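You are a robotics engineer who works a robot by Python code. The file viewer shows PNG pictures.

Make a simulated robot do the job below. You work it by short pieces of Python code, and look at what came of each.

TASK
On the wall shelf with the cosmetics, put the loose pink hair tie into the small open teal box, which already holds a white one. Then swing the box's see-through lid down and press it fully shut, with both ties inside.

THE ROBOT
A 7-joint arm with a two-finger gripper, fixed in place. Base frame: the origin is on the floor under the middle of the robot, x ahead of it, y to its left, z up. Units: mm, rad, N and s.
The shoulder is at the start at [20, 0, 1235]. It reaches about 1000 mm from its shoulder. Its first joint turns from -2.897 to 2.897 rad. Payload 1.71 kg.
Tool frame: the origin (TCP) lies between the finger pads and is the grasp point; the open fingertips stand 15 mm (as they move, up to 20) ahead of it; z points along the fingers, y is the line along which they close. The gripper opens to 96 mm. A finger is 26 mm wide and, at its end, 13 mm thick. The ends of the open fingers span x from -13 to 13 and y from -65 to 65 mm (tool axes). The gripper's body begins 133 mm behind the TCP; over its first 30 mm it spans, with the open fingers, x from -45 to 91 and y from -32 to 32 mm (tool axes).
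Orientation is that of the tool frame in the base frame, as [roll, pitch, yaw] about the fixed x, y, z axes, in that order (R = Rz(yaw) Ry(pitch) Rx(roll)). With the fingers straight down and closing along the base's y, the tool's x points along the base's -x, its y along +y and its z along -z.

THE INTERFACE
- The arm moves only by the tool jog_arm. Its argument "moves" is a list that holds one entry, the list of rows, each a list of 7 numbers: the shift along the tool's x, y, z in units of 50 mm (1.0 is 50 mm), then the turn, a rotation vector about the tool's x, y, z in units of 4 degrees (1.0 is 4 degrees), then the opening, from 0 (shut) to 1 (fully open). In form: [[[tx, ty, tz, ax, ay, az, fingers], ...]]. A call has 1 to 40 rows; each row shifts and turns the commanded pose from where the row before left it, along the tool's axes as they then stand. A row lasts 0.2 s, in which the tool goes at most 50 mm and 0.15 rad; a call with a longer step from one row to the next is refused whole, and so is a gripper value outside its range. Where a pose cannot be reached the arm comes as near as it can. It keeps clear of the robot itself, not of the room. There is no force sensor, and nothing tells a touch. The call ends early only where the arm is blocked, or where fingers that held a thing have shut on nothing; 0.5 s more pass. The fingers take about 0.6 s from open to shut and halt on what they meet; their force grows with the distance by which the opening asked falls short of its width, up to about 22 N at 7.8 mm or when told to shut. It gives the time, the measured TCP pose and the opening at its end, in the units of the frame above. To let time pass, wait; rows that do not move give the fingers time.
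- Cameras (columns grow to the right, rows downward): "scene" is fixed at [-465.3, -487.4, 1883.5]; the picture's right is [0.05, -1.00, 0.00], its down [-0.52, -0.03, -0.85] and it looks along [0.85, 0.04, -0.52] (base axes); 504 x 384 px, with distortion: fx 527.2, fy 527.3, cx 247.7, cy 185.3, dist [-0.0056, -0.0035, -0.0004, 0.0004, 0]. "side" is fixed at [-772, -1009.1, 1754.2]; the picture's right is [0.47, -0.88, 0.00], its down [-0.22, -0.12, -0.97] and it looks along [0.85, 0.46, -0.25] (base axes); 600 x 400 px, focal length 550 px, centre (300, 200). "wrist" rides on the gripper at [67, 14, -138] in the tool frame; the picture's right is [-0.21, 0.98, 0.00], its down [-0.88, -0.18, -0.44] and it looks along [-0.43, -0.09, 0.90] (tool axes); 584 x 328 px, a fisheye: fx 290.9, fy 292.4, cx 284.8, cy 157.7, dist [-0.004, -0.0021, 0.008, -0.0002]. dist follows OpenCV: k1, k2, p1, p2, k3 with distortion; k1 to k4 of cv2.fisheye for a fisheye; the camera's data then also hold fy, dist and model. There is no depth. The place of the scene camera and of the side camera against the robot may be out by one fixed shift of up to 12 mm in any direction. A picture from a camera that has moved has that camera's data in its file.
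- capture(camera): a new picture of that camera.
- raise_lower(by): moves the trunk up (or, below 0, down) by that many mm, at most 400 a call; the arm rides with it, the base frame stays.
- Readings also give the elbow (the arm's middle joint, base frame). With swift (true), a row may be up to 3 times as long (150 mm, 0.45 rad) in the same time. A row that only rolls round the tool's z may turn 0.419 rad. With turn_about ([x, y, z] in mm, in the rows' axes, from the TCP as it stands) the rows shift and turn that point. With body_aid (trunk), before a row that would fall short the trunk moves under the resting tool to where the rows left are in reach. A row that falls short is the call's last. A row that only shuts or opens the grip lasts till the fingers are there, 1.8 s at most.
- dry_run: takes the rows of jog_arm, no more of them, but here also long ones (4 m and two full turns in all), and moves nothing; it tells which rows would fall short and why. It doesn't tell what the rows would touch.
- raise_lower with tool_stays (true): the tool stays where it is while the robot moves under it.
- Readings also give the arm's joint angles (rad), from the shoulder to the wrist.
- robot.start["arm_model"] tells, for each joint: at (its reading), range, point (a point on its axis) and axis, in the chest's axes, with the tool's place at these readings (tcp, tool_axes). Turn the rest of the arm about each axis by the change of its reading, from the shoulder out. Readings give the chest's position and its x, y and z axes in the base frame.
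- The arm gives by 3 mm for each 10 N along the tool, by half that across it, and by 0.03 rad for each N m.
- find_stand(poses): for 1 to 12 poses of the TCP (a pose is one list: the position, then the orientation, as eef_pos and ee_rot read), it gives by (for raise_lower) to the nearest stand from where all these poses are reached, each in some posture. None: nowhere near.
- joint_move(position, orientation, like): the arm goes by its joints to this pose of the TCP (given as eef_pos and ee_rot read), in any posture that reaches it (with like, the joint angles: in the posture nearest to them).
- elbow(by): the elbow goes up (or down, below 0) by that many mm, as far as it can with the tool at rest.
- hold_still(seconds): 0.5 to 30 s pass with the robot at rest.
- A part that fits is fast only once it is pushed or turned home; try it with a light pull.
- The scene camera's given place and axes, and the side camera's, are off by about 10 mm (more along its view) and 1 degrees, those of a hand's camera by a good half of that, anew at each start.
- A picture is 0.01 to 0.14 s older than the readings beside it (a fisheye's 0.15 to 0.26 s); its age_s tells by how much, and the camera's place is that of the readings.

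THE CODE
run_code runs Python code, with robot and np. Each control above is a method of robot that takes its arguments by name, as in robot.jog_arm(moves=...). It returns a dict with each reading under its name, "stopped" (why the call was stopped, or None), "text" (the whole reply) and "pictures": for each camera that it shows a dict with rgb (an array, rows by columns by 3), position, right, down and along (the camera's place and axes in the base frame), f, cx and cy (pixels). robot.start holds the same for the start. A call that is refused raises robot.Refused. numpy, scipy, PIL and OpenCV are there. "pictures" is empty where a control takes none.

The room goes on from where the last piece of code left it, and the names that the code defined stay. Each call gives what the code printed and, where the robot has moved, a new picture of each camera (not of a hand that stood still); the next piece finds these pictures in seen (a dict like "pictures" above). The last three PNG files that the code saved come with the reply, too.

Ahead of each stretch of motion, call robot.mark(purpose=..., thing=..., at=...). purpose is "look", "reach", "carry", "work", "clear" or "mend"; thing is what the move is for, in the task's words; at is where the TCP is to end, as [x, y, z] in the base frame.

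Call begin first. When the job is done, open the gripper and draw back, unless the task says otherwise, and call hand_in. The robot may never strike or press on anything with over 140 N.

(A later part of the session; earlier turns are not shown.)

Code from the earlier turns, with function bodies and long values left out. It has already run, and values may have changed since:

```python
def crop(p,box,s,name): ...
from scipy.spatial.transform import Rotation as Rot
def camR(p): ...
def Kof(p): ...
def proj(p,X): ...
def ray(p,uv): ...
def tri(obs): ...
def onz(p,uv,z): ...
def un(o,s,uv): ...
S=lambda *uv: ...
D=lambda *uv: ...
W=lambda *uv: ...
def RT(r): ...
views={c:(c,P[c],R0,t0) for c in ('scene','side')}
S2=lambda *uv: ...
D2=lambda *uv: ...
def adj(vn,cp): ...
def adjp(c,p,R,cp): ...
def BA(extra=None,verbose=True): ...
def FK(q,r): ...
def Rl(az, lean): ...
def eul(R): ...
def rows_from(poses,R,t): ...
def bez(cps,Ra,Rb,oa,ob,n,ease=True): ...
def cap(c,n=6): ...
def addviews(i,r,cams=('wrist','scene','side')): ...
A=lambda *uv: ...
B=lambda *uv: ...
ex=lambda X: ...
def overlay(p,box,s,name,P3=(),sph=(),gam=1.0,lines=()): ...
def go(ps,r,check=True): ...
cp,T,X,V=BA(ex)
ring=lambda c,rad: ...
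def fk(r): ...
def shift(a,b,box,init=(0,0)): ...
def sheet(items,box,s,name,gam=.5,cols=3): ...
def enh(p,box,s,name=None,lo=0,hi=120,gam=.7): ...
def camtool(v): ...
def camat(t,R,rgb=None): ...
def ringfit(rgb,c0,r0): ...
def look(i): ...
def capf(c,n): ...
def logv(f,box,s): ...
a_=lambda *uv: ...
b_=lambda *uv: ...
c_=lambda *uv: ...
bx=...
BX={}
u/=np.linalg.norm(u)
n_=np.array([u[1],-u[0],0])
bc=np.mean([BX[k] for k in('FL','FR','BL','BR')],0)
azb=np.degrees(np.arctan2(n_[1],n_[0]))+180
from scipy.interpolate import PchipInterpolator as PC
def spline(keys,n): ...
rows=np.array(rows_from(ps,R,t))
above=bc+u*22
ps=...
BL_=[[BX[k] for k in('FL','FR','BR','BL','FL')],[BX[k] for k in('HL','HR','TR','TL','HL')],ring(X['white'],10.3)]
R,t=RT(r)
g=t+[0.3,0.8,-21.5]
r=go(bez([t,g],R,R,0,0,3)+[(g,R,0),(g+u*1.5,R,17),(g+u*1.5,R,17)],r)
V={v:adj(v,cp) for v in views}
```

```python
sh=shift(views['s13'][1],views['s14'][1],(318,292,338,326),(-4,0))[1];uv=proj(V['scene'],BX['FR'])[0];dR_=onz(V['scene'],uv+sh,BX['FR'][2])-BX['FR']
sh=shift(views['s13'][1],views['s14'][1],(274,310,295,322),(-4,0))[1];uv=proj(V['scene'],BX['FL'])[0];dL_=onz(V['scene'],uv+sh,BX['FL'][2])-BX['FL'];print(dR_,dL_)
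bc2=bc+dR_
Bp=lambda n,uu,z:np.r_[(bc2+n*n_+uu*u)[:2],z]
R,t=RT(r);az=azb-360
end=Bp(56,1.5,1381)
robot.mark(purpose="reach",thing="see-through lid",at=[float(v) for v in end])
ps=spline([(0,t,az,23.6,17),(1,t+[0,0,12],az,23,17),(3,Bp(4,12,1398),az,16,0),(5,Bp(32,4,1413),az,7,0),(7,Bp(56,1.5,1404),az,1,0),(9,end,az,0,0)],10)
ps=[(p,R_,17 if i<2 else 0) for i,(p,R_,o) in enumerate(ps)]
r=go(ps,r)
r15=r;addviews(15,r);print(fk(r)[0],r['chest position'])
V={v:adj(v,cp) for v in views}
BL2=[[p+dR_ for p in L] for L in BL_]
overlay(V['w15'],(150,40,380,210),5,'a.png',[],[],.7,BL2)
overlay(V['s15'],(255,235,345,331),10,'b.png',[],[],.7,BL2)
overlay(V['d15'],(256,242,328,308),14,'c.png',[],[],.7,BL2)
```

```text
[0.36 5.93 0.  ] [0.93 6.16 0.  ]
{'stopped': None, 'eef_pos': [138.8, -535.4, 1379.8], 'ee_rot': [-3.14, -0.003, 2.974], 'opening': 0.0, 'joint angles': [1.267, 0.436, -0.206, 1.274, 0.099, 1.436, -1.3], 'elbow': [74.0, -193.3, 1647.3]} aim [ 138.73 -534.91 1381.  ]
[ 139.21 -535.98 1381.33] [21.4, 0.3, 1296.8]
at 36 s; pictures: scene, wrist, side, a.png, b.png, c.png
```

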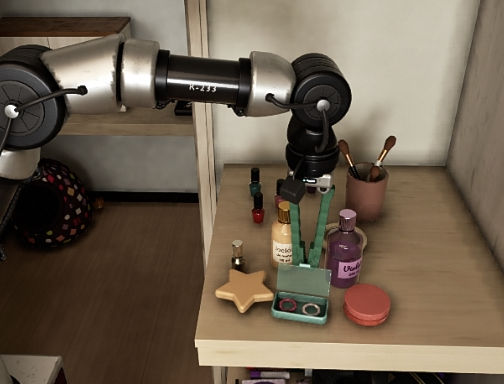

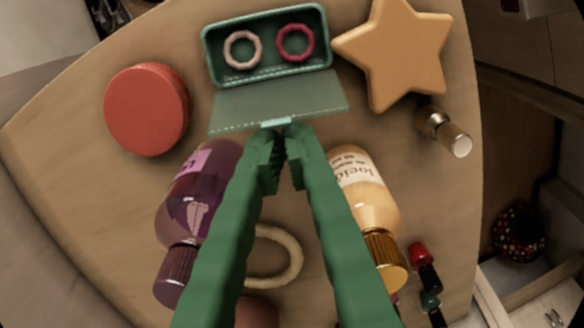

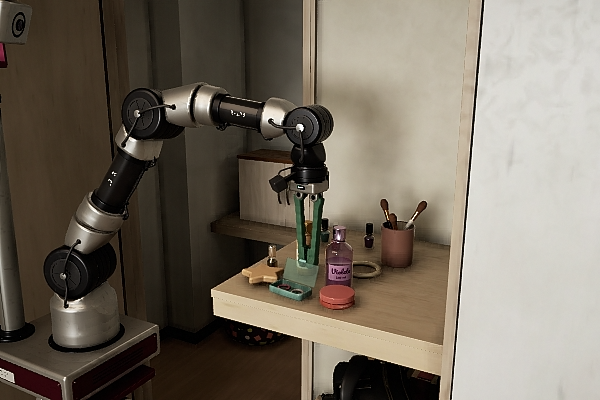

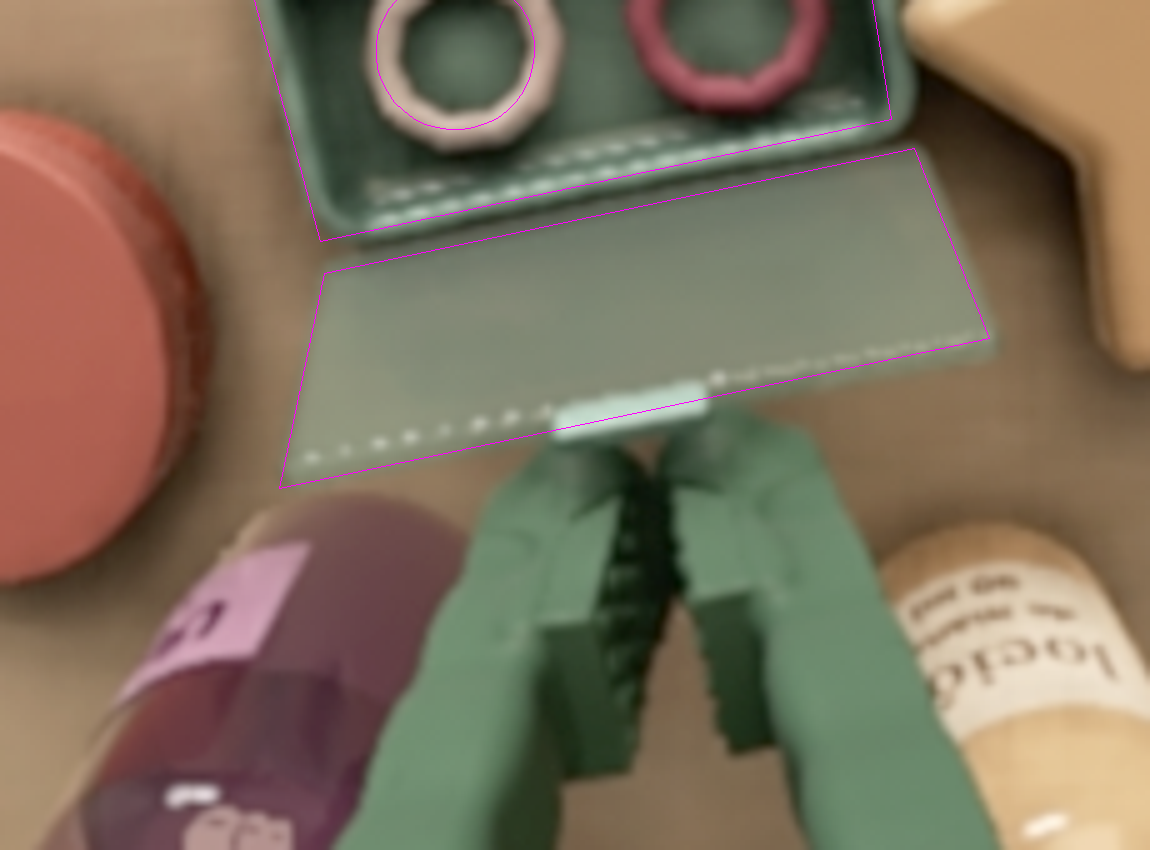

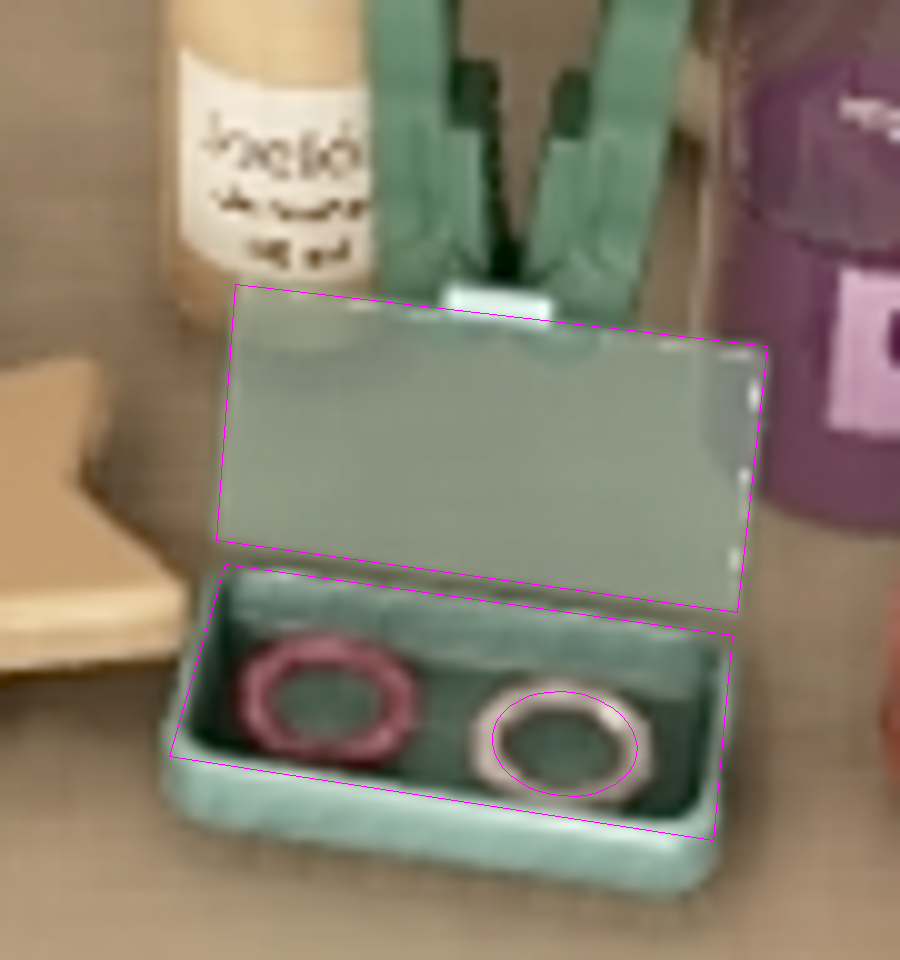

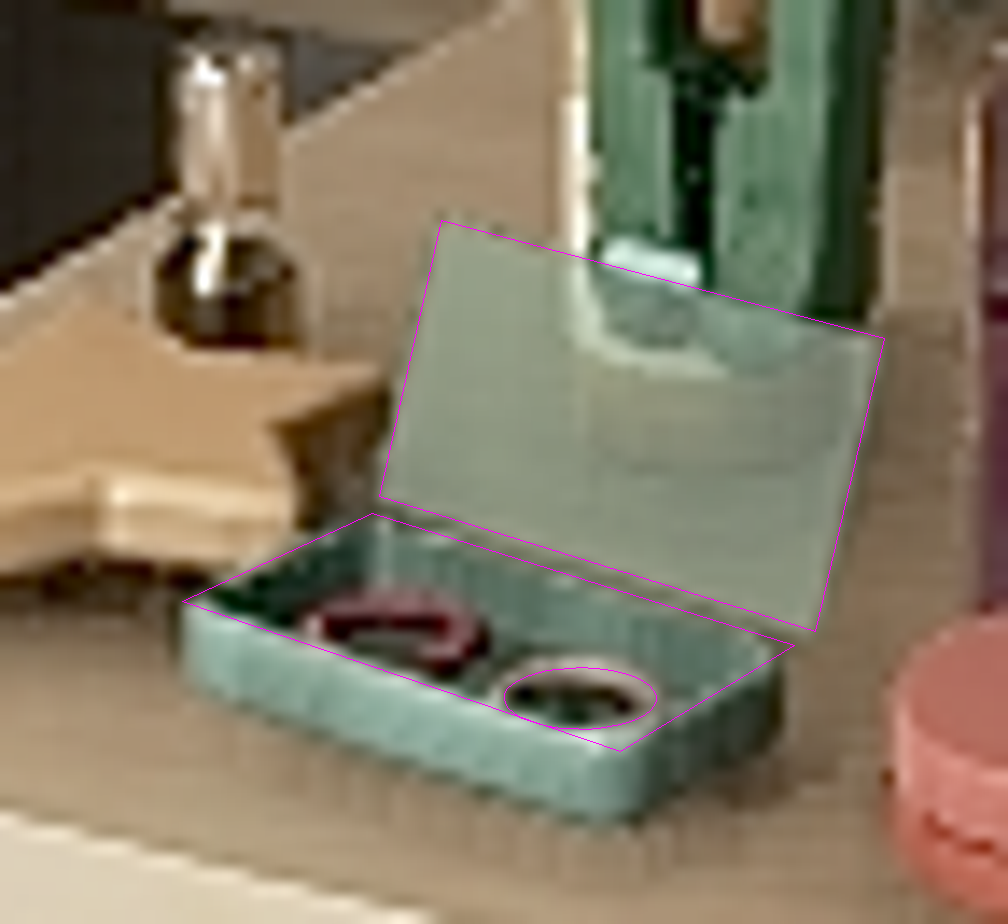

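```python
def arc(th,rho,lean=0):
    a=np.radians(th);c=np.array([21.5,1335])+rho*np.array([-np.cos(a),np.sin(a)])+9.3*np.array([np.sin(a),np.cos(a)])
    R_=Rl(az,lean);return (Bp(c[0],.5,c[1])-R_@[6.5,0,13.2],R_,0)
ps=[arc(112,37),arc(100,36),arc(86,35),arc(72,34),arc(58,33,-1),arc(48,32.5,-2)]
robot.mark(purpose="work",thing="see-through lid",at=[float(v) for v in ps[-1][0]])
r=go(ps,r)
def look2(i):
    global V
    addviews(i,r);print(fk(r)[0],r['chest position']);V={v:adj(v,cp) for v in views}
    overlay(V['w%d'%i],(150,50,400,230),5,'a.png',[],[],.7,BL2[:1])
    overlay(V['s%d'%i],(255,245,345,335),10,'b.png',[],[],.7,BL2[:1])
    overlay(V['d%d'%i],(256,248,328,308),14,'c.png',[],[],.7,BL2[:1])
r16=r;look2(16)
```

```text
{'stopped': None, 'eef_pos': [94.4, -529.2, 1377.3], 'ee_rot': [-3.141, 0.039, 2.974], 'opening': 0.0, 'joint angles': [1.353, 0.398, -0.216, 1.346, 0.141, 1.398, -1.408], 'elbow': [52.8, -189.3, 1651.0]} aim [  95.85 -528.79 1378.79]
[  95.75 -530.01 1378.55] [21.4, -0.2, 1296.8]
at 38 s; pictures: scene, wrist, side, a.png, b.png, c.png
```

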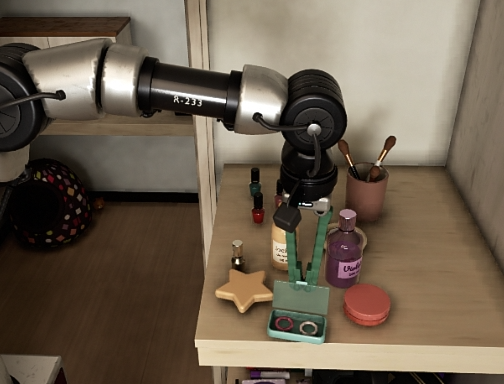

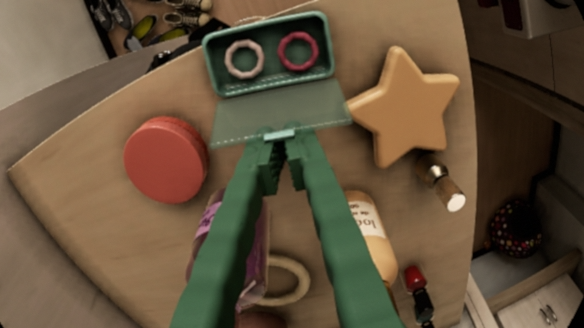

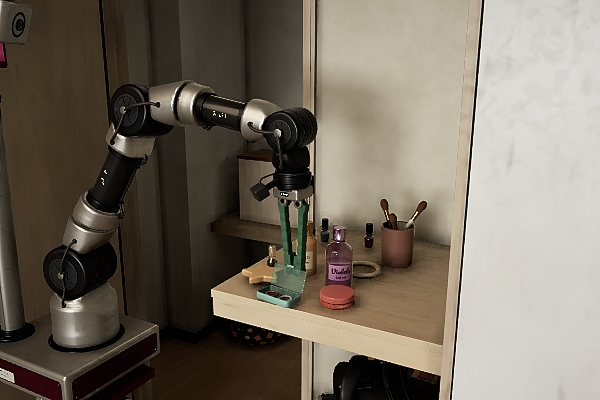

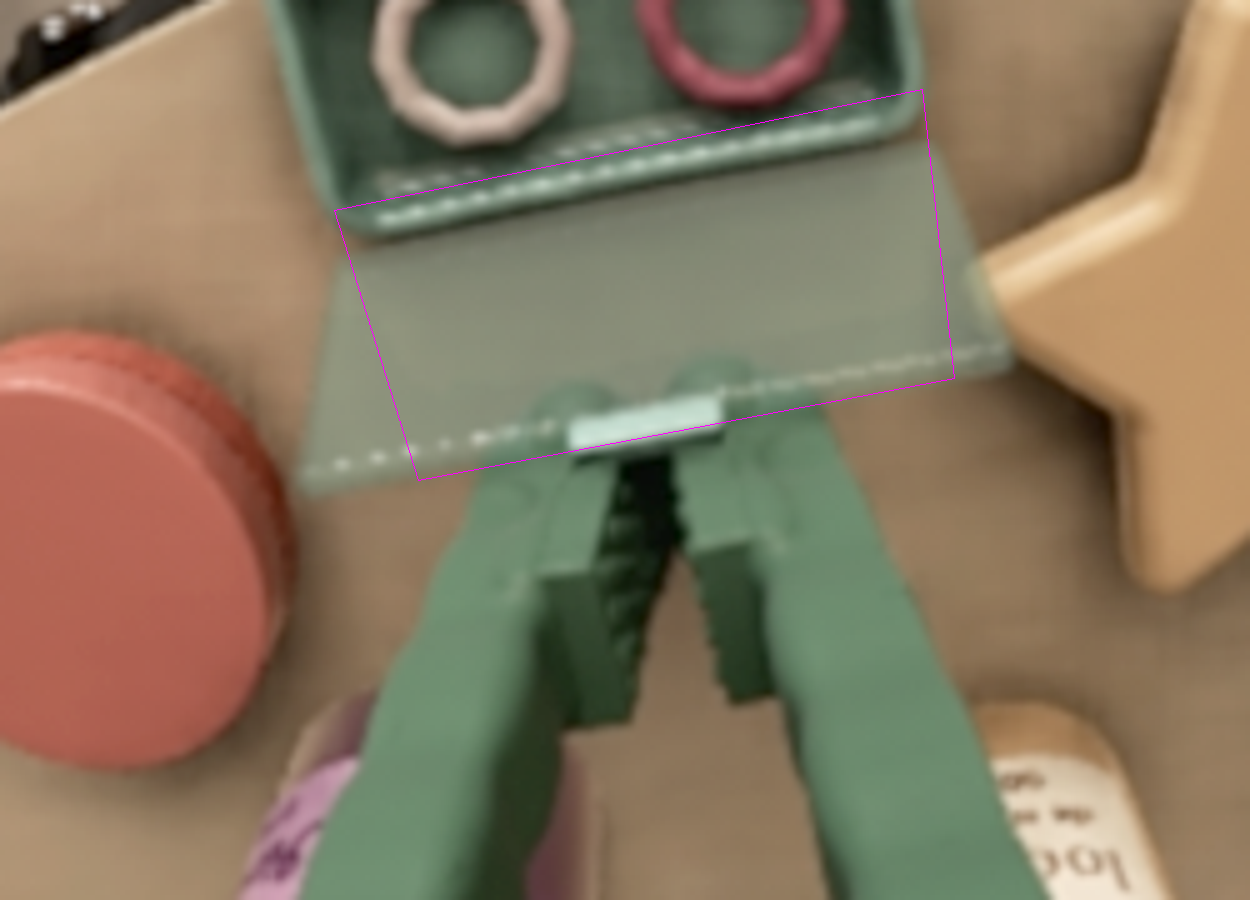

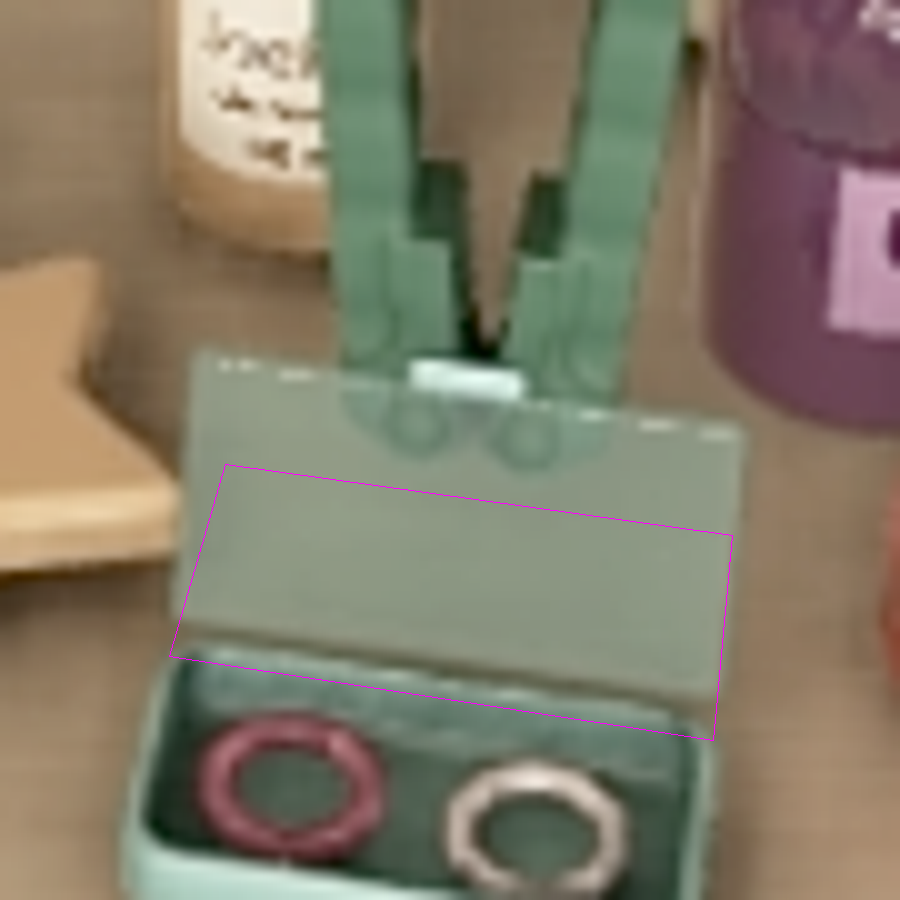

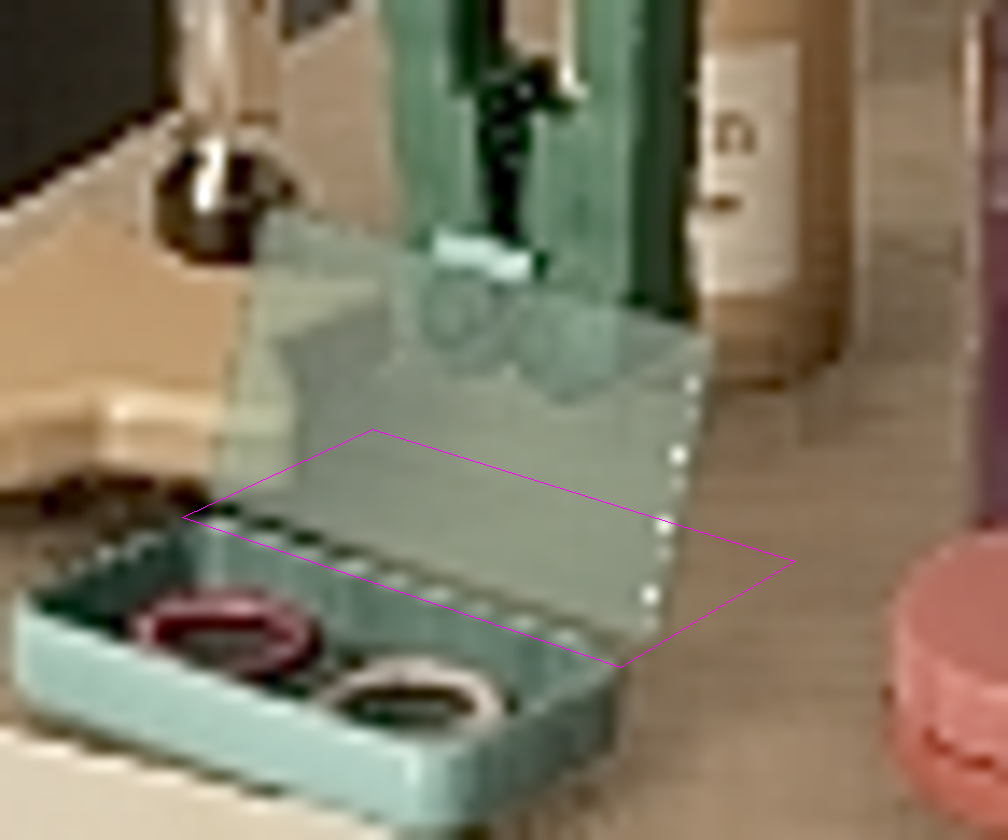

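```python
enh(views['s16'][1],(260,274,336,350),13,'a.png',hi=230,gam=.8)
enh(views['d16'][1],(252,256,314,312),16,'b.png',hi=230,gam=.8)
enh(views['w16'][1],(190,0,370,160),6,'c.png',hi=230,gam=.8)
```

```text
at 38 s; pictures: a.png, b.png, c.png
```

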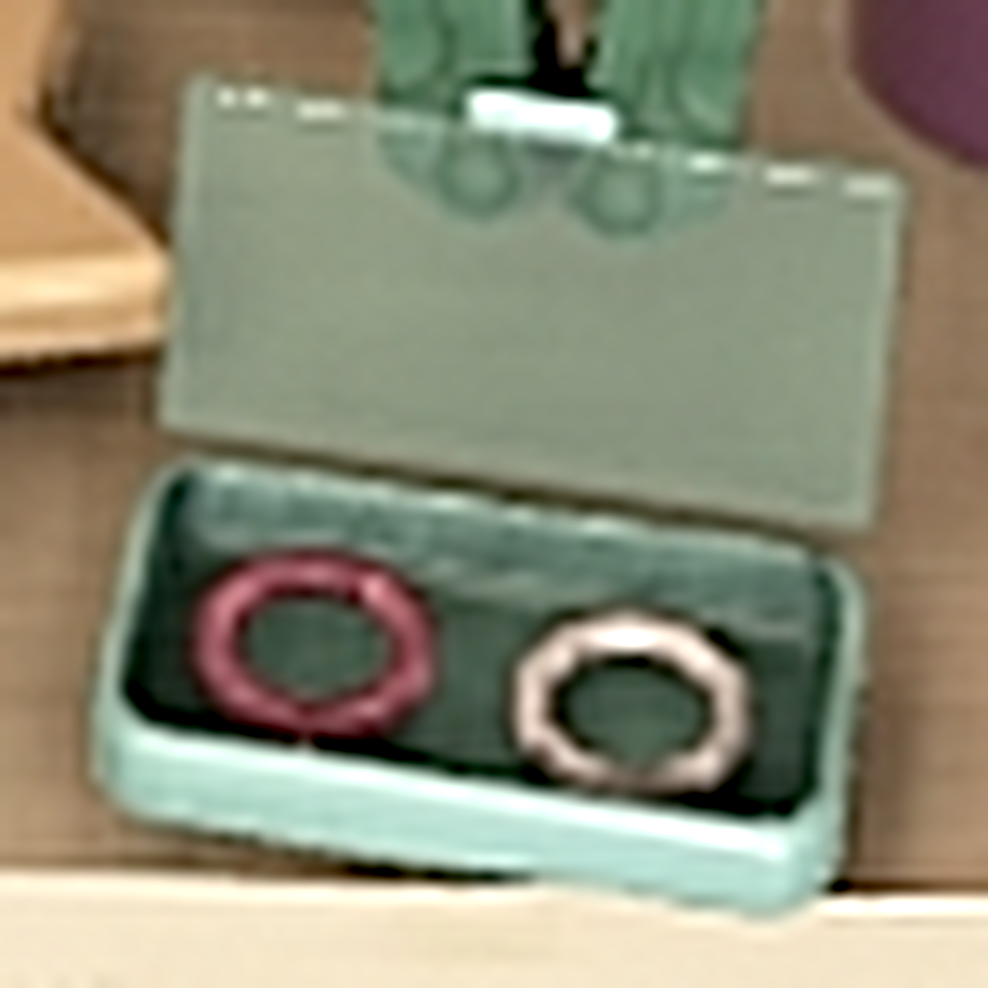

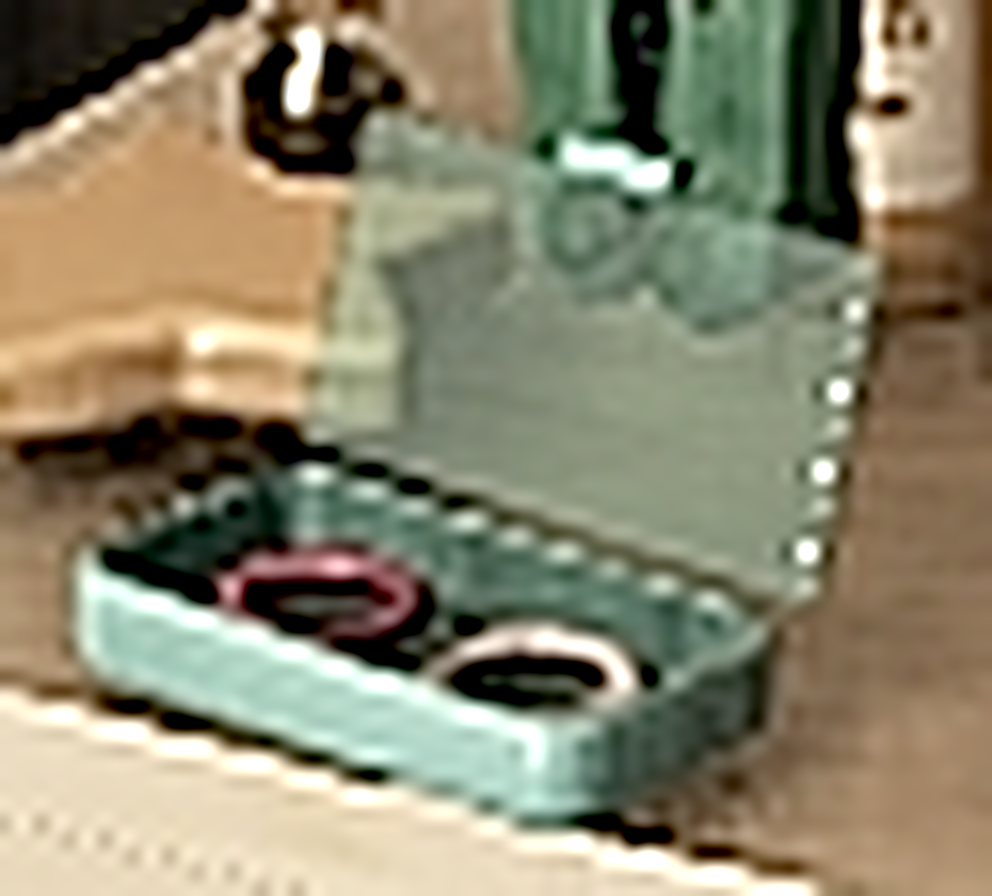

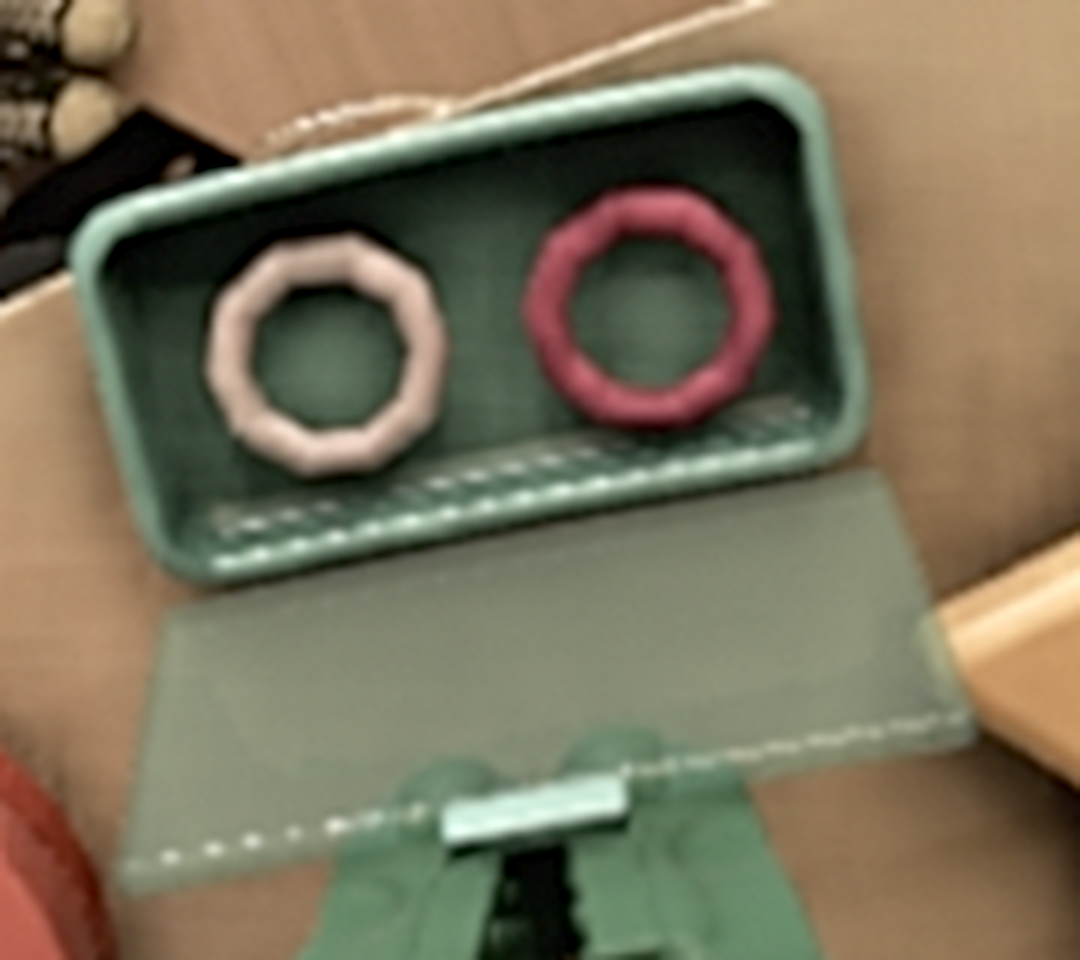

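```python
a_=lambda *uv:un((260,274),13,uv);b_=lambda *uv:un((252,256),16,uv);c_=lambda *uv:un((190,0),6,uv)
bx={'FL':(a_(92,722),b_(72,562),c_(812,58)),'FR':(a_(828,843),b_(570,742),c_(68,225)),'BL':(a_(160,455),b_(292,462),c_(872,448)),'BR':(a_(865,558),b_(782,615),c_(165,590)),
'HL':(a_(158,425),b_(302,435),c_(880,466)),'HR':(a_(872,525),b_(808,603),c_(163,612)),'TL':(a_(190,78),b_(365,112),c_(978,728)),'TR':(a_(908,178),b_(880,258),c_(118,882)),'tab':(a_(542,115),b_(615,167),c_(535,812))}
B2={}
for k,v in bx.items():
    B2[k],e=tri([(V[c],uv) for c,uv in zip(('scene','side','w16'),v)]);print(k,B2[k],e)
u3=(B2['TL']-B2['TR']+B2['HL']-B2['HR']+B2['FL']-B2['FR']);u3[2]=0;u3/=np.linalg.norm(u3);n3=np.array([u3[1],-u3[0],0]);bc3=np.mean([B2[k] for k in('FL','FR','BL','BR')],0)
az3=np.degrees(np.arctan2(n3[1],n3[0]));print(bc3,az3)
for k in B2: print(k,np.array([(B2[k]-bc3)@n3,(B2[k]-bc3)@u3,B2[k][2]]))
print('startip',onz(V['w16'],c_(920,625),1336))
Z=np.array([0,0,1.])
Hm=(B2['HL']+B2['HR'])/2;Tm=(B2['TL']+B2['TR'])/2
th0=np.degrees(np.arctan2((Tm-Hm)[2],-(Tm-Hm)@n3));print(th0,np.linalg.norm(Tm-Hm))
def lidpose(H,th,rho,uu,o,s=0):
    a=np.radians(th);d=-np.cos(a)*n3+np.sin(a)*Z;m=np.sin(a)*n3+np.cos(a)*Z
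    return (H+d*(rho+13.2)+uu*u3+s*m,np.c_[u3,m,-d],o)
R,t=RT(r)
H1=Hm+np.r_[(bc-bc3)[:2],0]
ps=[(t+[5,0,30],R,0),lidpose(Hm,th0,55,23,30),lidpose(Hm,th0,31,23,30),lidpose(H1,90,31,23,0),lidpose(H1,40,31,23,0),lidpose(H1,40,55,23,0)]
print(robot.dry_run(moves=[rows_from(ps,R,t)])['text'])
```

```text
FL [  34.78 -479.96 1333.15] [array([0.1, 0.2]), array([-0.4, -0.2]), array([-0.4,  1. ])]
FR [  21.7  -555.25 1332.28] [array([0.1, 0.2]), array([ 0. , -0.2]), array([0.3, 0.1])]
BL [  74.81 -486.63 1332.18] [array([-0.,  0.]), array([ 0.2, -0. ]), array([ 0.3, -0.4])]
BR [  60.87 -561.75 1333.74] [array([-0.1, -0.2]), array([ 0.4, -0.1]), array([ 0.4, -1.3])]
HL [  76.39 -486.67 1335.04] [array([0.2, 0. ]), array([-0., -0.]), array([ 0.5, -0.1])]
HR [  63.58 -563.   1334.8 ] [array([0.1, 0.3]), array([ 0.1, -0.2]), array([ 0.5, -0. ])]
TL [  90.11 -488.84 1372.67] [array([-0.4,  0.1]), array([ 0.5, -0.2]), array([ 0.2, -1.3])]
TR [  76.5  -565.31 1373.  ] [array([0.1, 0.1]), array([ 0.1, -0.2]), array([ 0.5, -0.5])]
tab [  83.03 -526.95 1374.94] [array([0.1, 0.1]), array([ 0.3, -0.2]), array([ 0.9, -1.2])]
[  48.04 -520.9  1332.84] -9.825838118072515
FL [ -20.05   38.07 1333.15]
FR [ -20.09  -38.34 1332.28]
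BL [  20.53   38.33 1332.18]
BR [  19.61  -38.06 1333.74]
HL [  22.1    38.56 1335.04]
HR [  22.5   -38.83 1334.8 ]
TL [  35.99   38.77 1372.67]
TR [  35.62  -38.9  1373.  ]
tab [  35.51    0.   1374.94]
startip [  94.13 -488.23 1336.  ]
109.6060110157281 40.243968603807204
every row is in reach
at 38 s; pictures: scene, wrist, side
```

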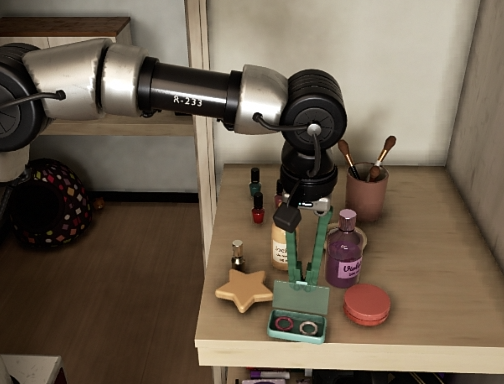

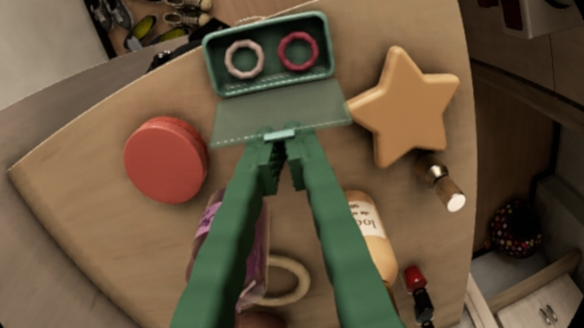

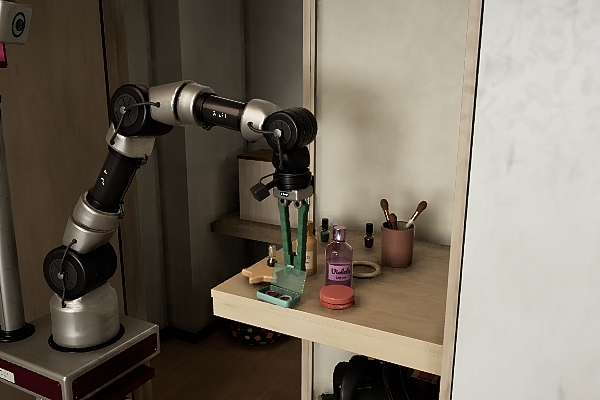

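```python
R,t=RT(r)
pre=lidpose(Hm,th0,58,23,26,1);gr=lidpose(Hm,th0,31,23,26,1)
robot.mark(purpose="mend",thing="see-through lid",at=[float(v) for v in gr[0]])
p1=t+n3*8+Z*4
ps=[(p1,R,0)]
seg=bez([p1,p1+n3*10+Z*30,pre[0]+n3*8+Z*16,pre[0]],R,pre[1],0,0,15)
ps+=[(p,R_,0 if i<6 else 26) for i,(p,R_,o) in enumerate(seg)]
ps+=[lidpose(Hm,th0,x,23,26,1) for x in(49,39,31)]
print(np.array([[(p-bc3)@n3,(p-bc3)@u3,p[2]] for p,_,_ in ps]).T)
r=go(ps,r)
r17=r
BL2=[[B2[k] for k in('FL','FR','BR','BL','FL','HL','HR','TR','TL','HL')]]
def look2(i):
    global V
    addviews(i,r);print(fk(r)[0],r['chest position']);V={v:adj(v,cp) for v in views}
    overlay(V['w%d'%i],(140,90,400,300),5,'a.png',[],[],.7,BL2[:1])
    overlay(V['s%d'%i],(250,245,345,350),9,'b.png',[],[],.7,BL2[:1])
    overlay(V['d%d'%i],(246,244,328,314),13,'c.png',[],[],.7,BL2[:1])
look2(17)
```

```text
[[  55.1    56.06   57.18   58.22   58.97   59.3    59.1    58.4    57.24   55.73   54.03   52.28   50.61   49.14   47.96   47.13   44.11   40.76
    38.07]
 [  -0.27   -0.19    0.18    1.      2.41    4.41    6.93    9.8    12.79   15.67   18.19   20.19   21.59   22.42   22.78   22.86   22.86   22.86
    22.86]
 [1381.3  1384.3  1388.24 1392.68 1397.2  1401.41 1405.   1407.73 1409.47 1410.17 1409.89 1408.8  1407.13 1405.16 1403.22 1401.66 1393.18 1383.76
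  1376.22]]
{'stopped': None, 'eef_pos': [90.6, -502.6, 1376.7], 'ee_rot': [-2.794, 0.001, 1.403], 'opening': 26.0, 'joint angles': [0.976, 0.449, -0.531, 1.36, -0.101, 1.48, 0.279], 'elbow': [117.5, -179.4, 1642.1]} aim [  89.46 -504.87 1376.22]
[  90.21 -503.99 1378.63] [21.4, 0.1, 1296.6]
at 42 s; pictures: scene, wrist, side, a.png, b.png, c.png
```

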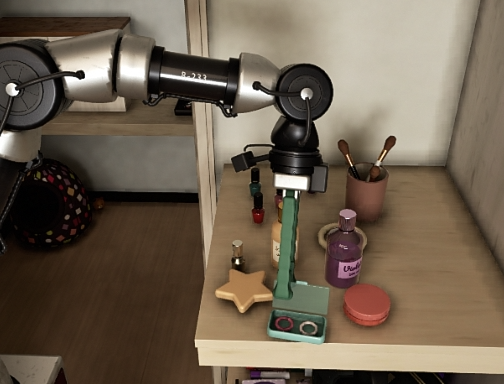

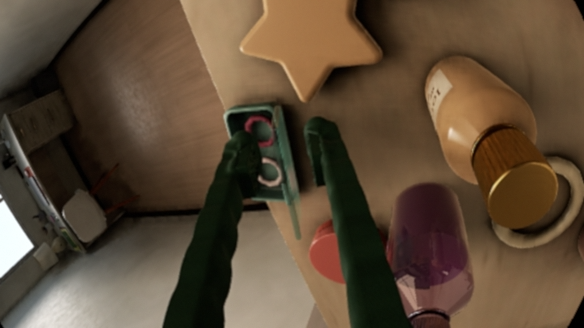

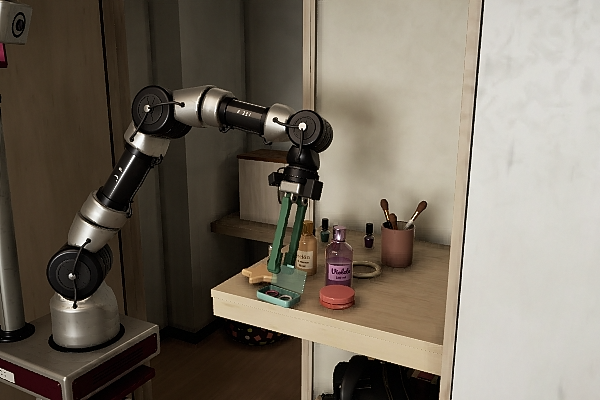

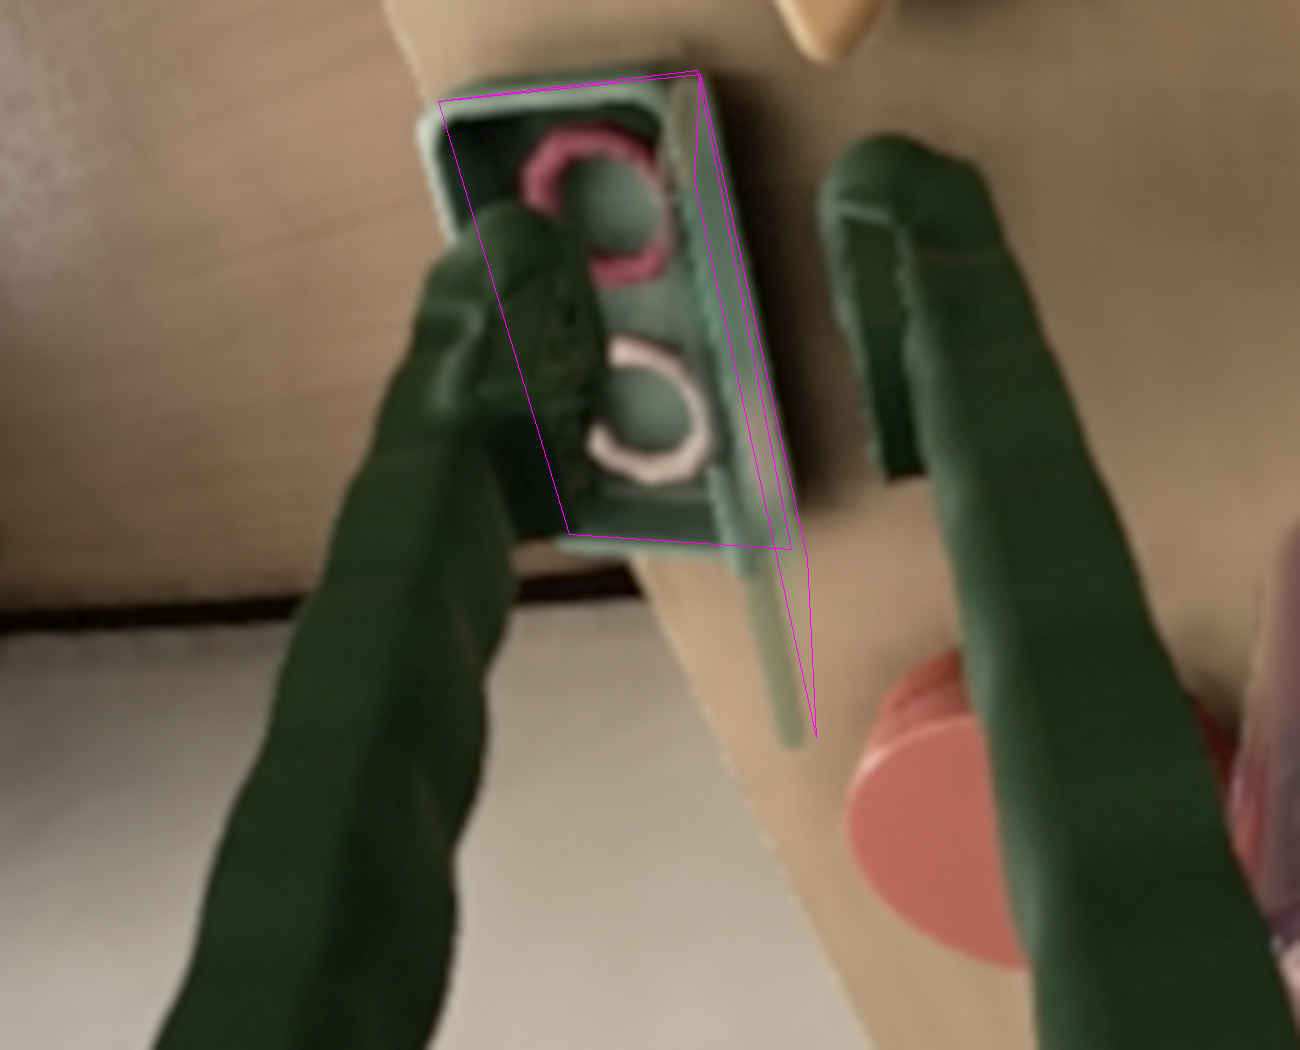

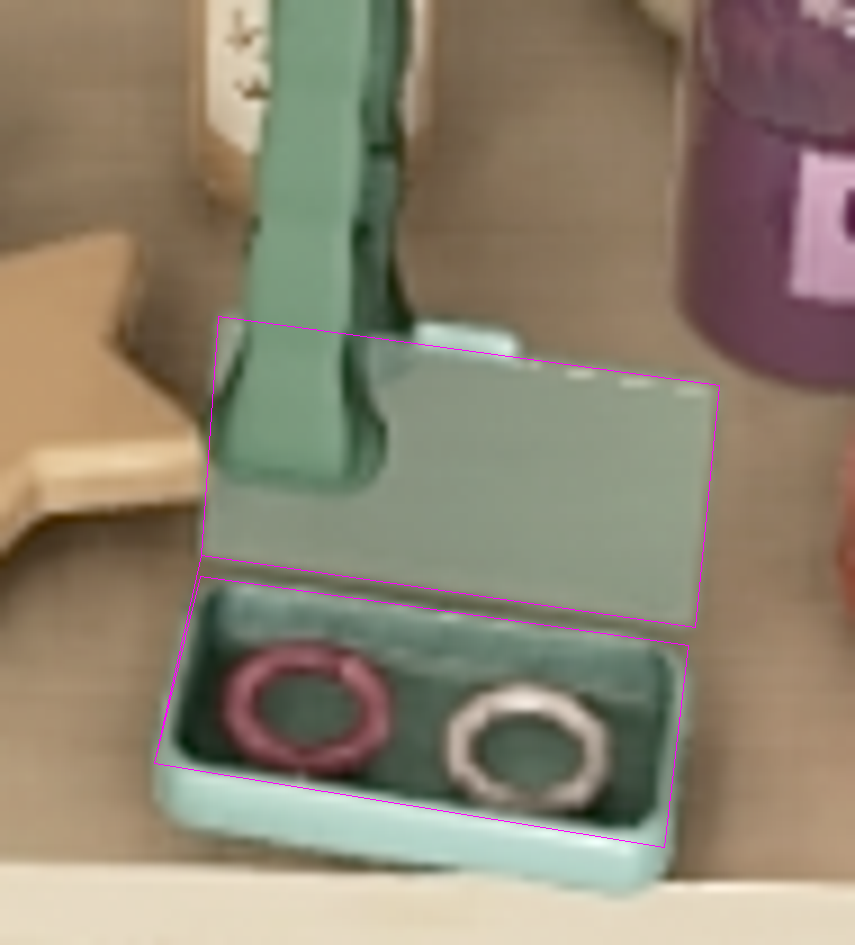

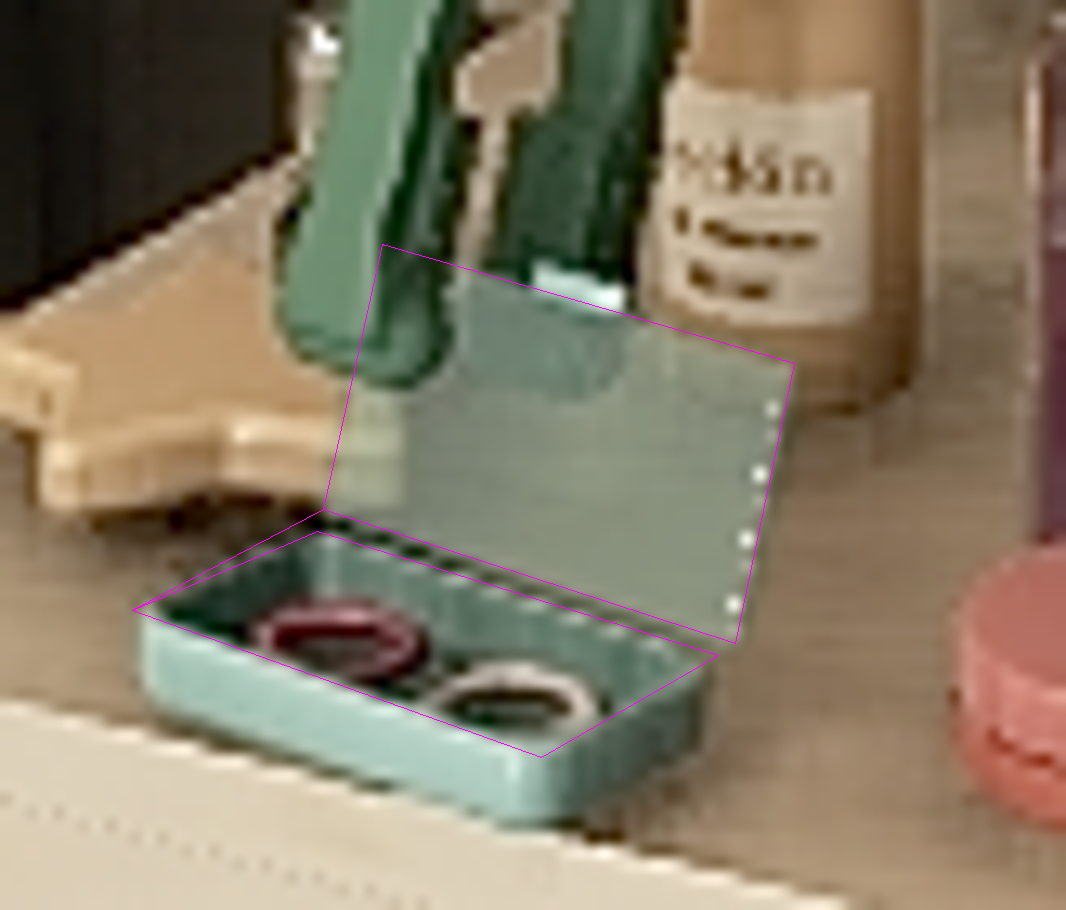

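```python
R,t=RT(r);Rh,th_=R.copy(),t.copy()
H0=Hm-n3*0.7+Z*0
back=np.r_[(bc-bc3)[:2],0]-n3*1
bn,bu=back@n3,back@u3;print(bn,bu)
def swing(dth,fn,fu,lift,o=0):
    Q=Rot.from_rotvec(-u3*np.radians(dth)).as_matrix()
    return (H0+n3*bn*fn+u3*bu*fu+Z*lift+Q@(th_-H0),Q@Rh,o)
ps=[(t,R,0),(t,R,0),swing(0,.08,.4,1),swing(1,.33,.9,1.2),swing(5,.62,1,1.2),swing(11,.86,1,1.2),swing(18,1,1,1.2),swing(25,1,1,1.2)]
print(ps[-1][1][:,2])
robot.mark(purpose="mend",thing="teal box",at=[float(v) for v in ps[-1][0]])
r=go(ps,r)
BL2=[[BX[k] for k in('FL','FR','BR','BL','FL')]]
r18=r;look2(18)
```

```text
35.42891087776221 -6.1147397714009655
[ 0.09 -0.02 -1.  ]
{'stopped': None, 'eef_pos': [104.9, -513.5, 1383.7], 'ee_rot': [3.056, 0.004, 1.405], 'opening': 3.8, 'joint angles': [1.18, 0.367, -0.456, 1.41, 0.264, 1.391, 0.084], 'elbow': [69.4, -169.2, 1659.8]} aim [ 105.48 -511.38 1381.26]
[ 104.73 -513.85 1384.08] [21.2, -0.1, 1296.6]
at 45 s; pictures: scene, wrist, side, a.png, b.png, c.png
```

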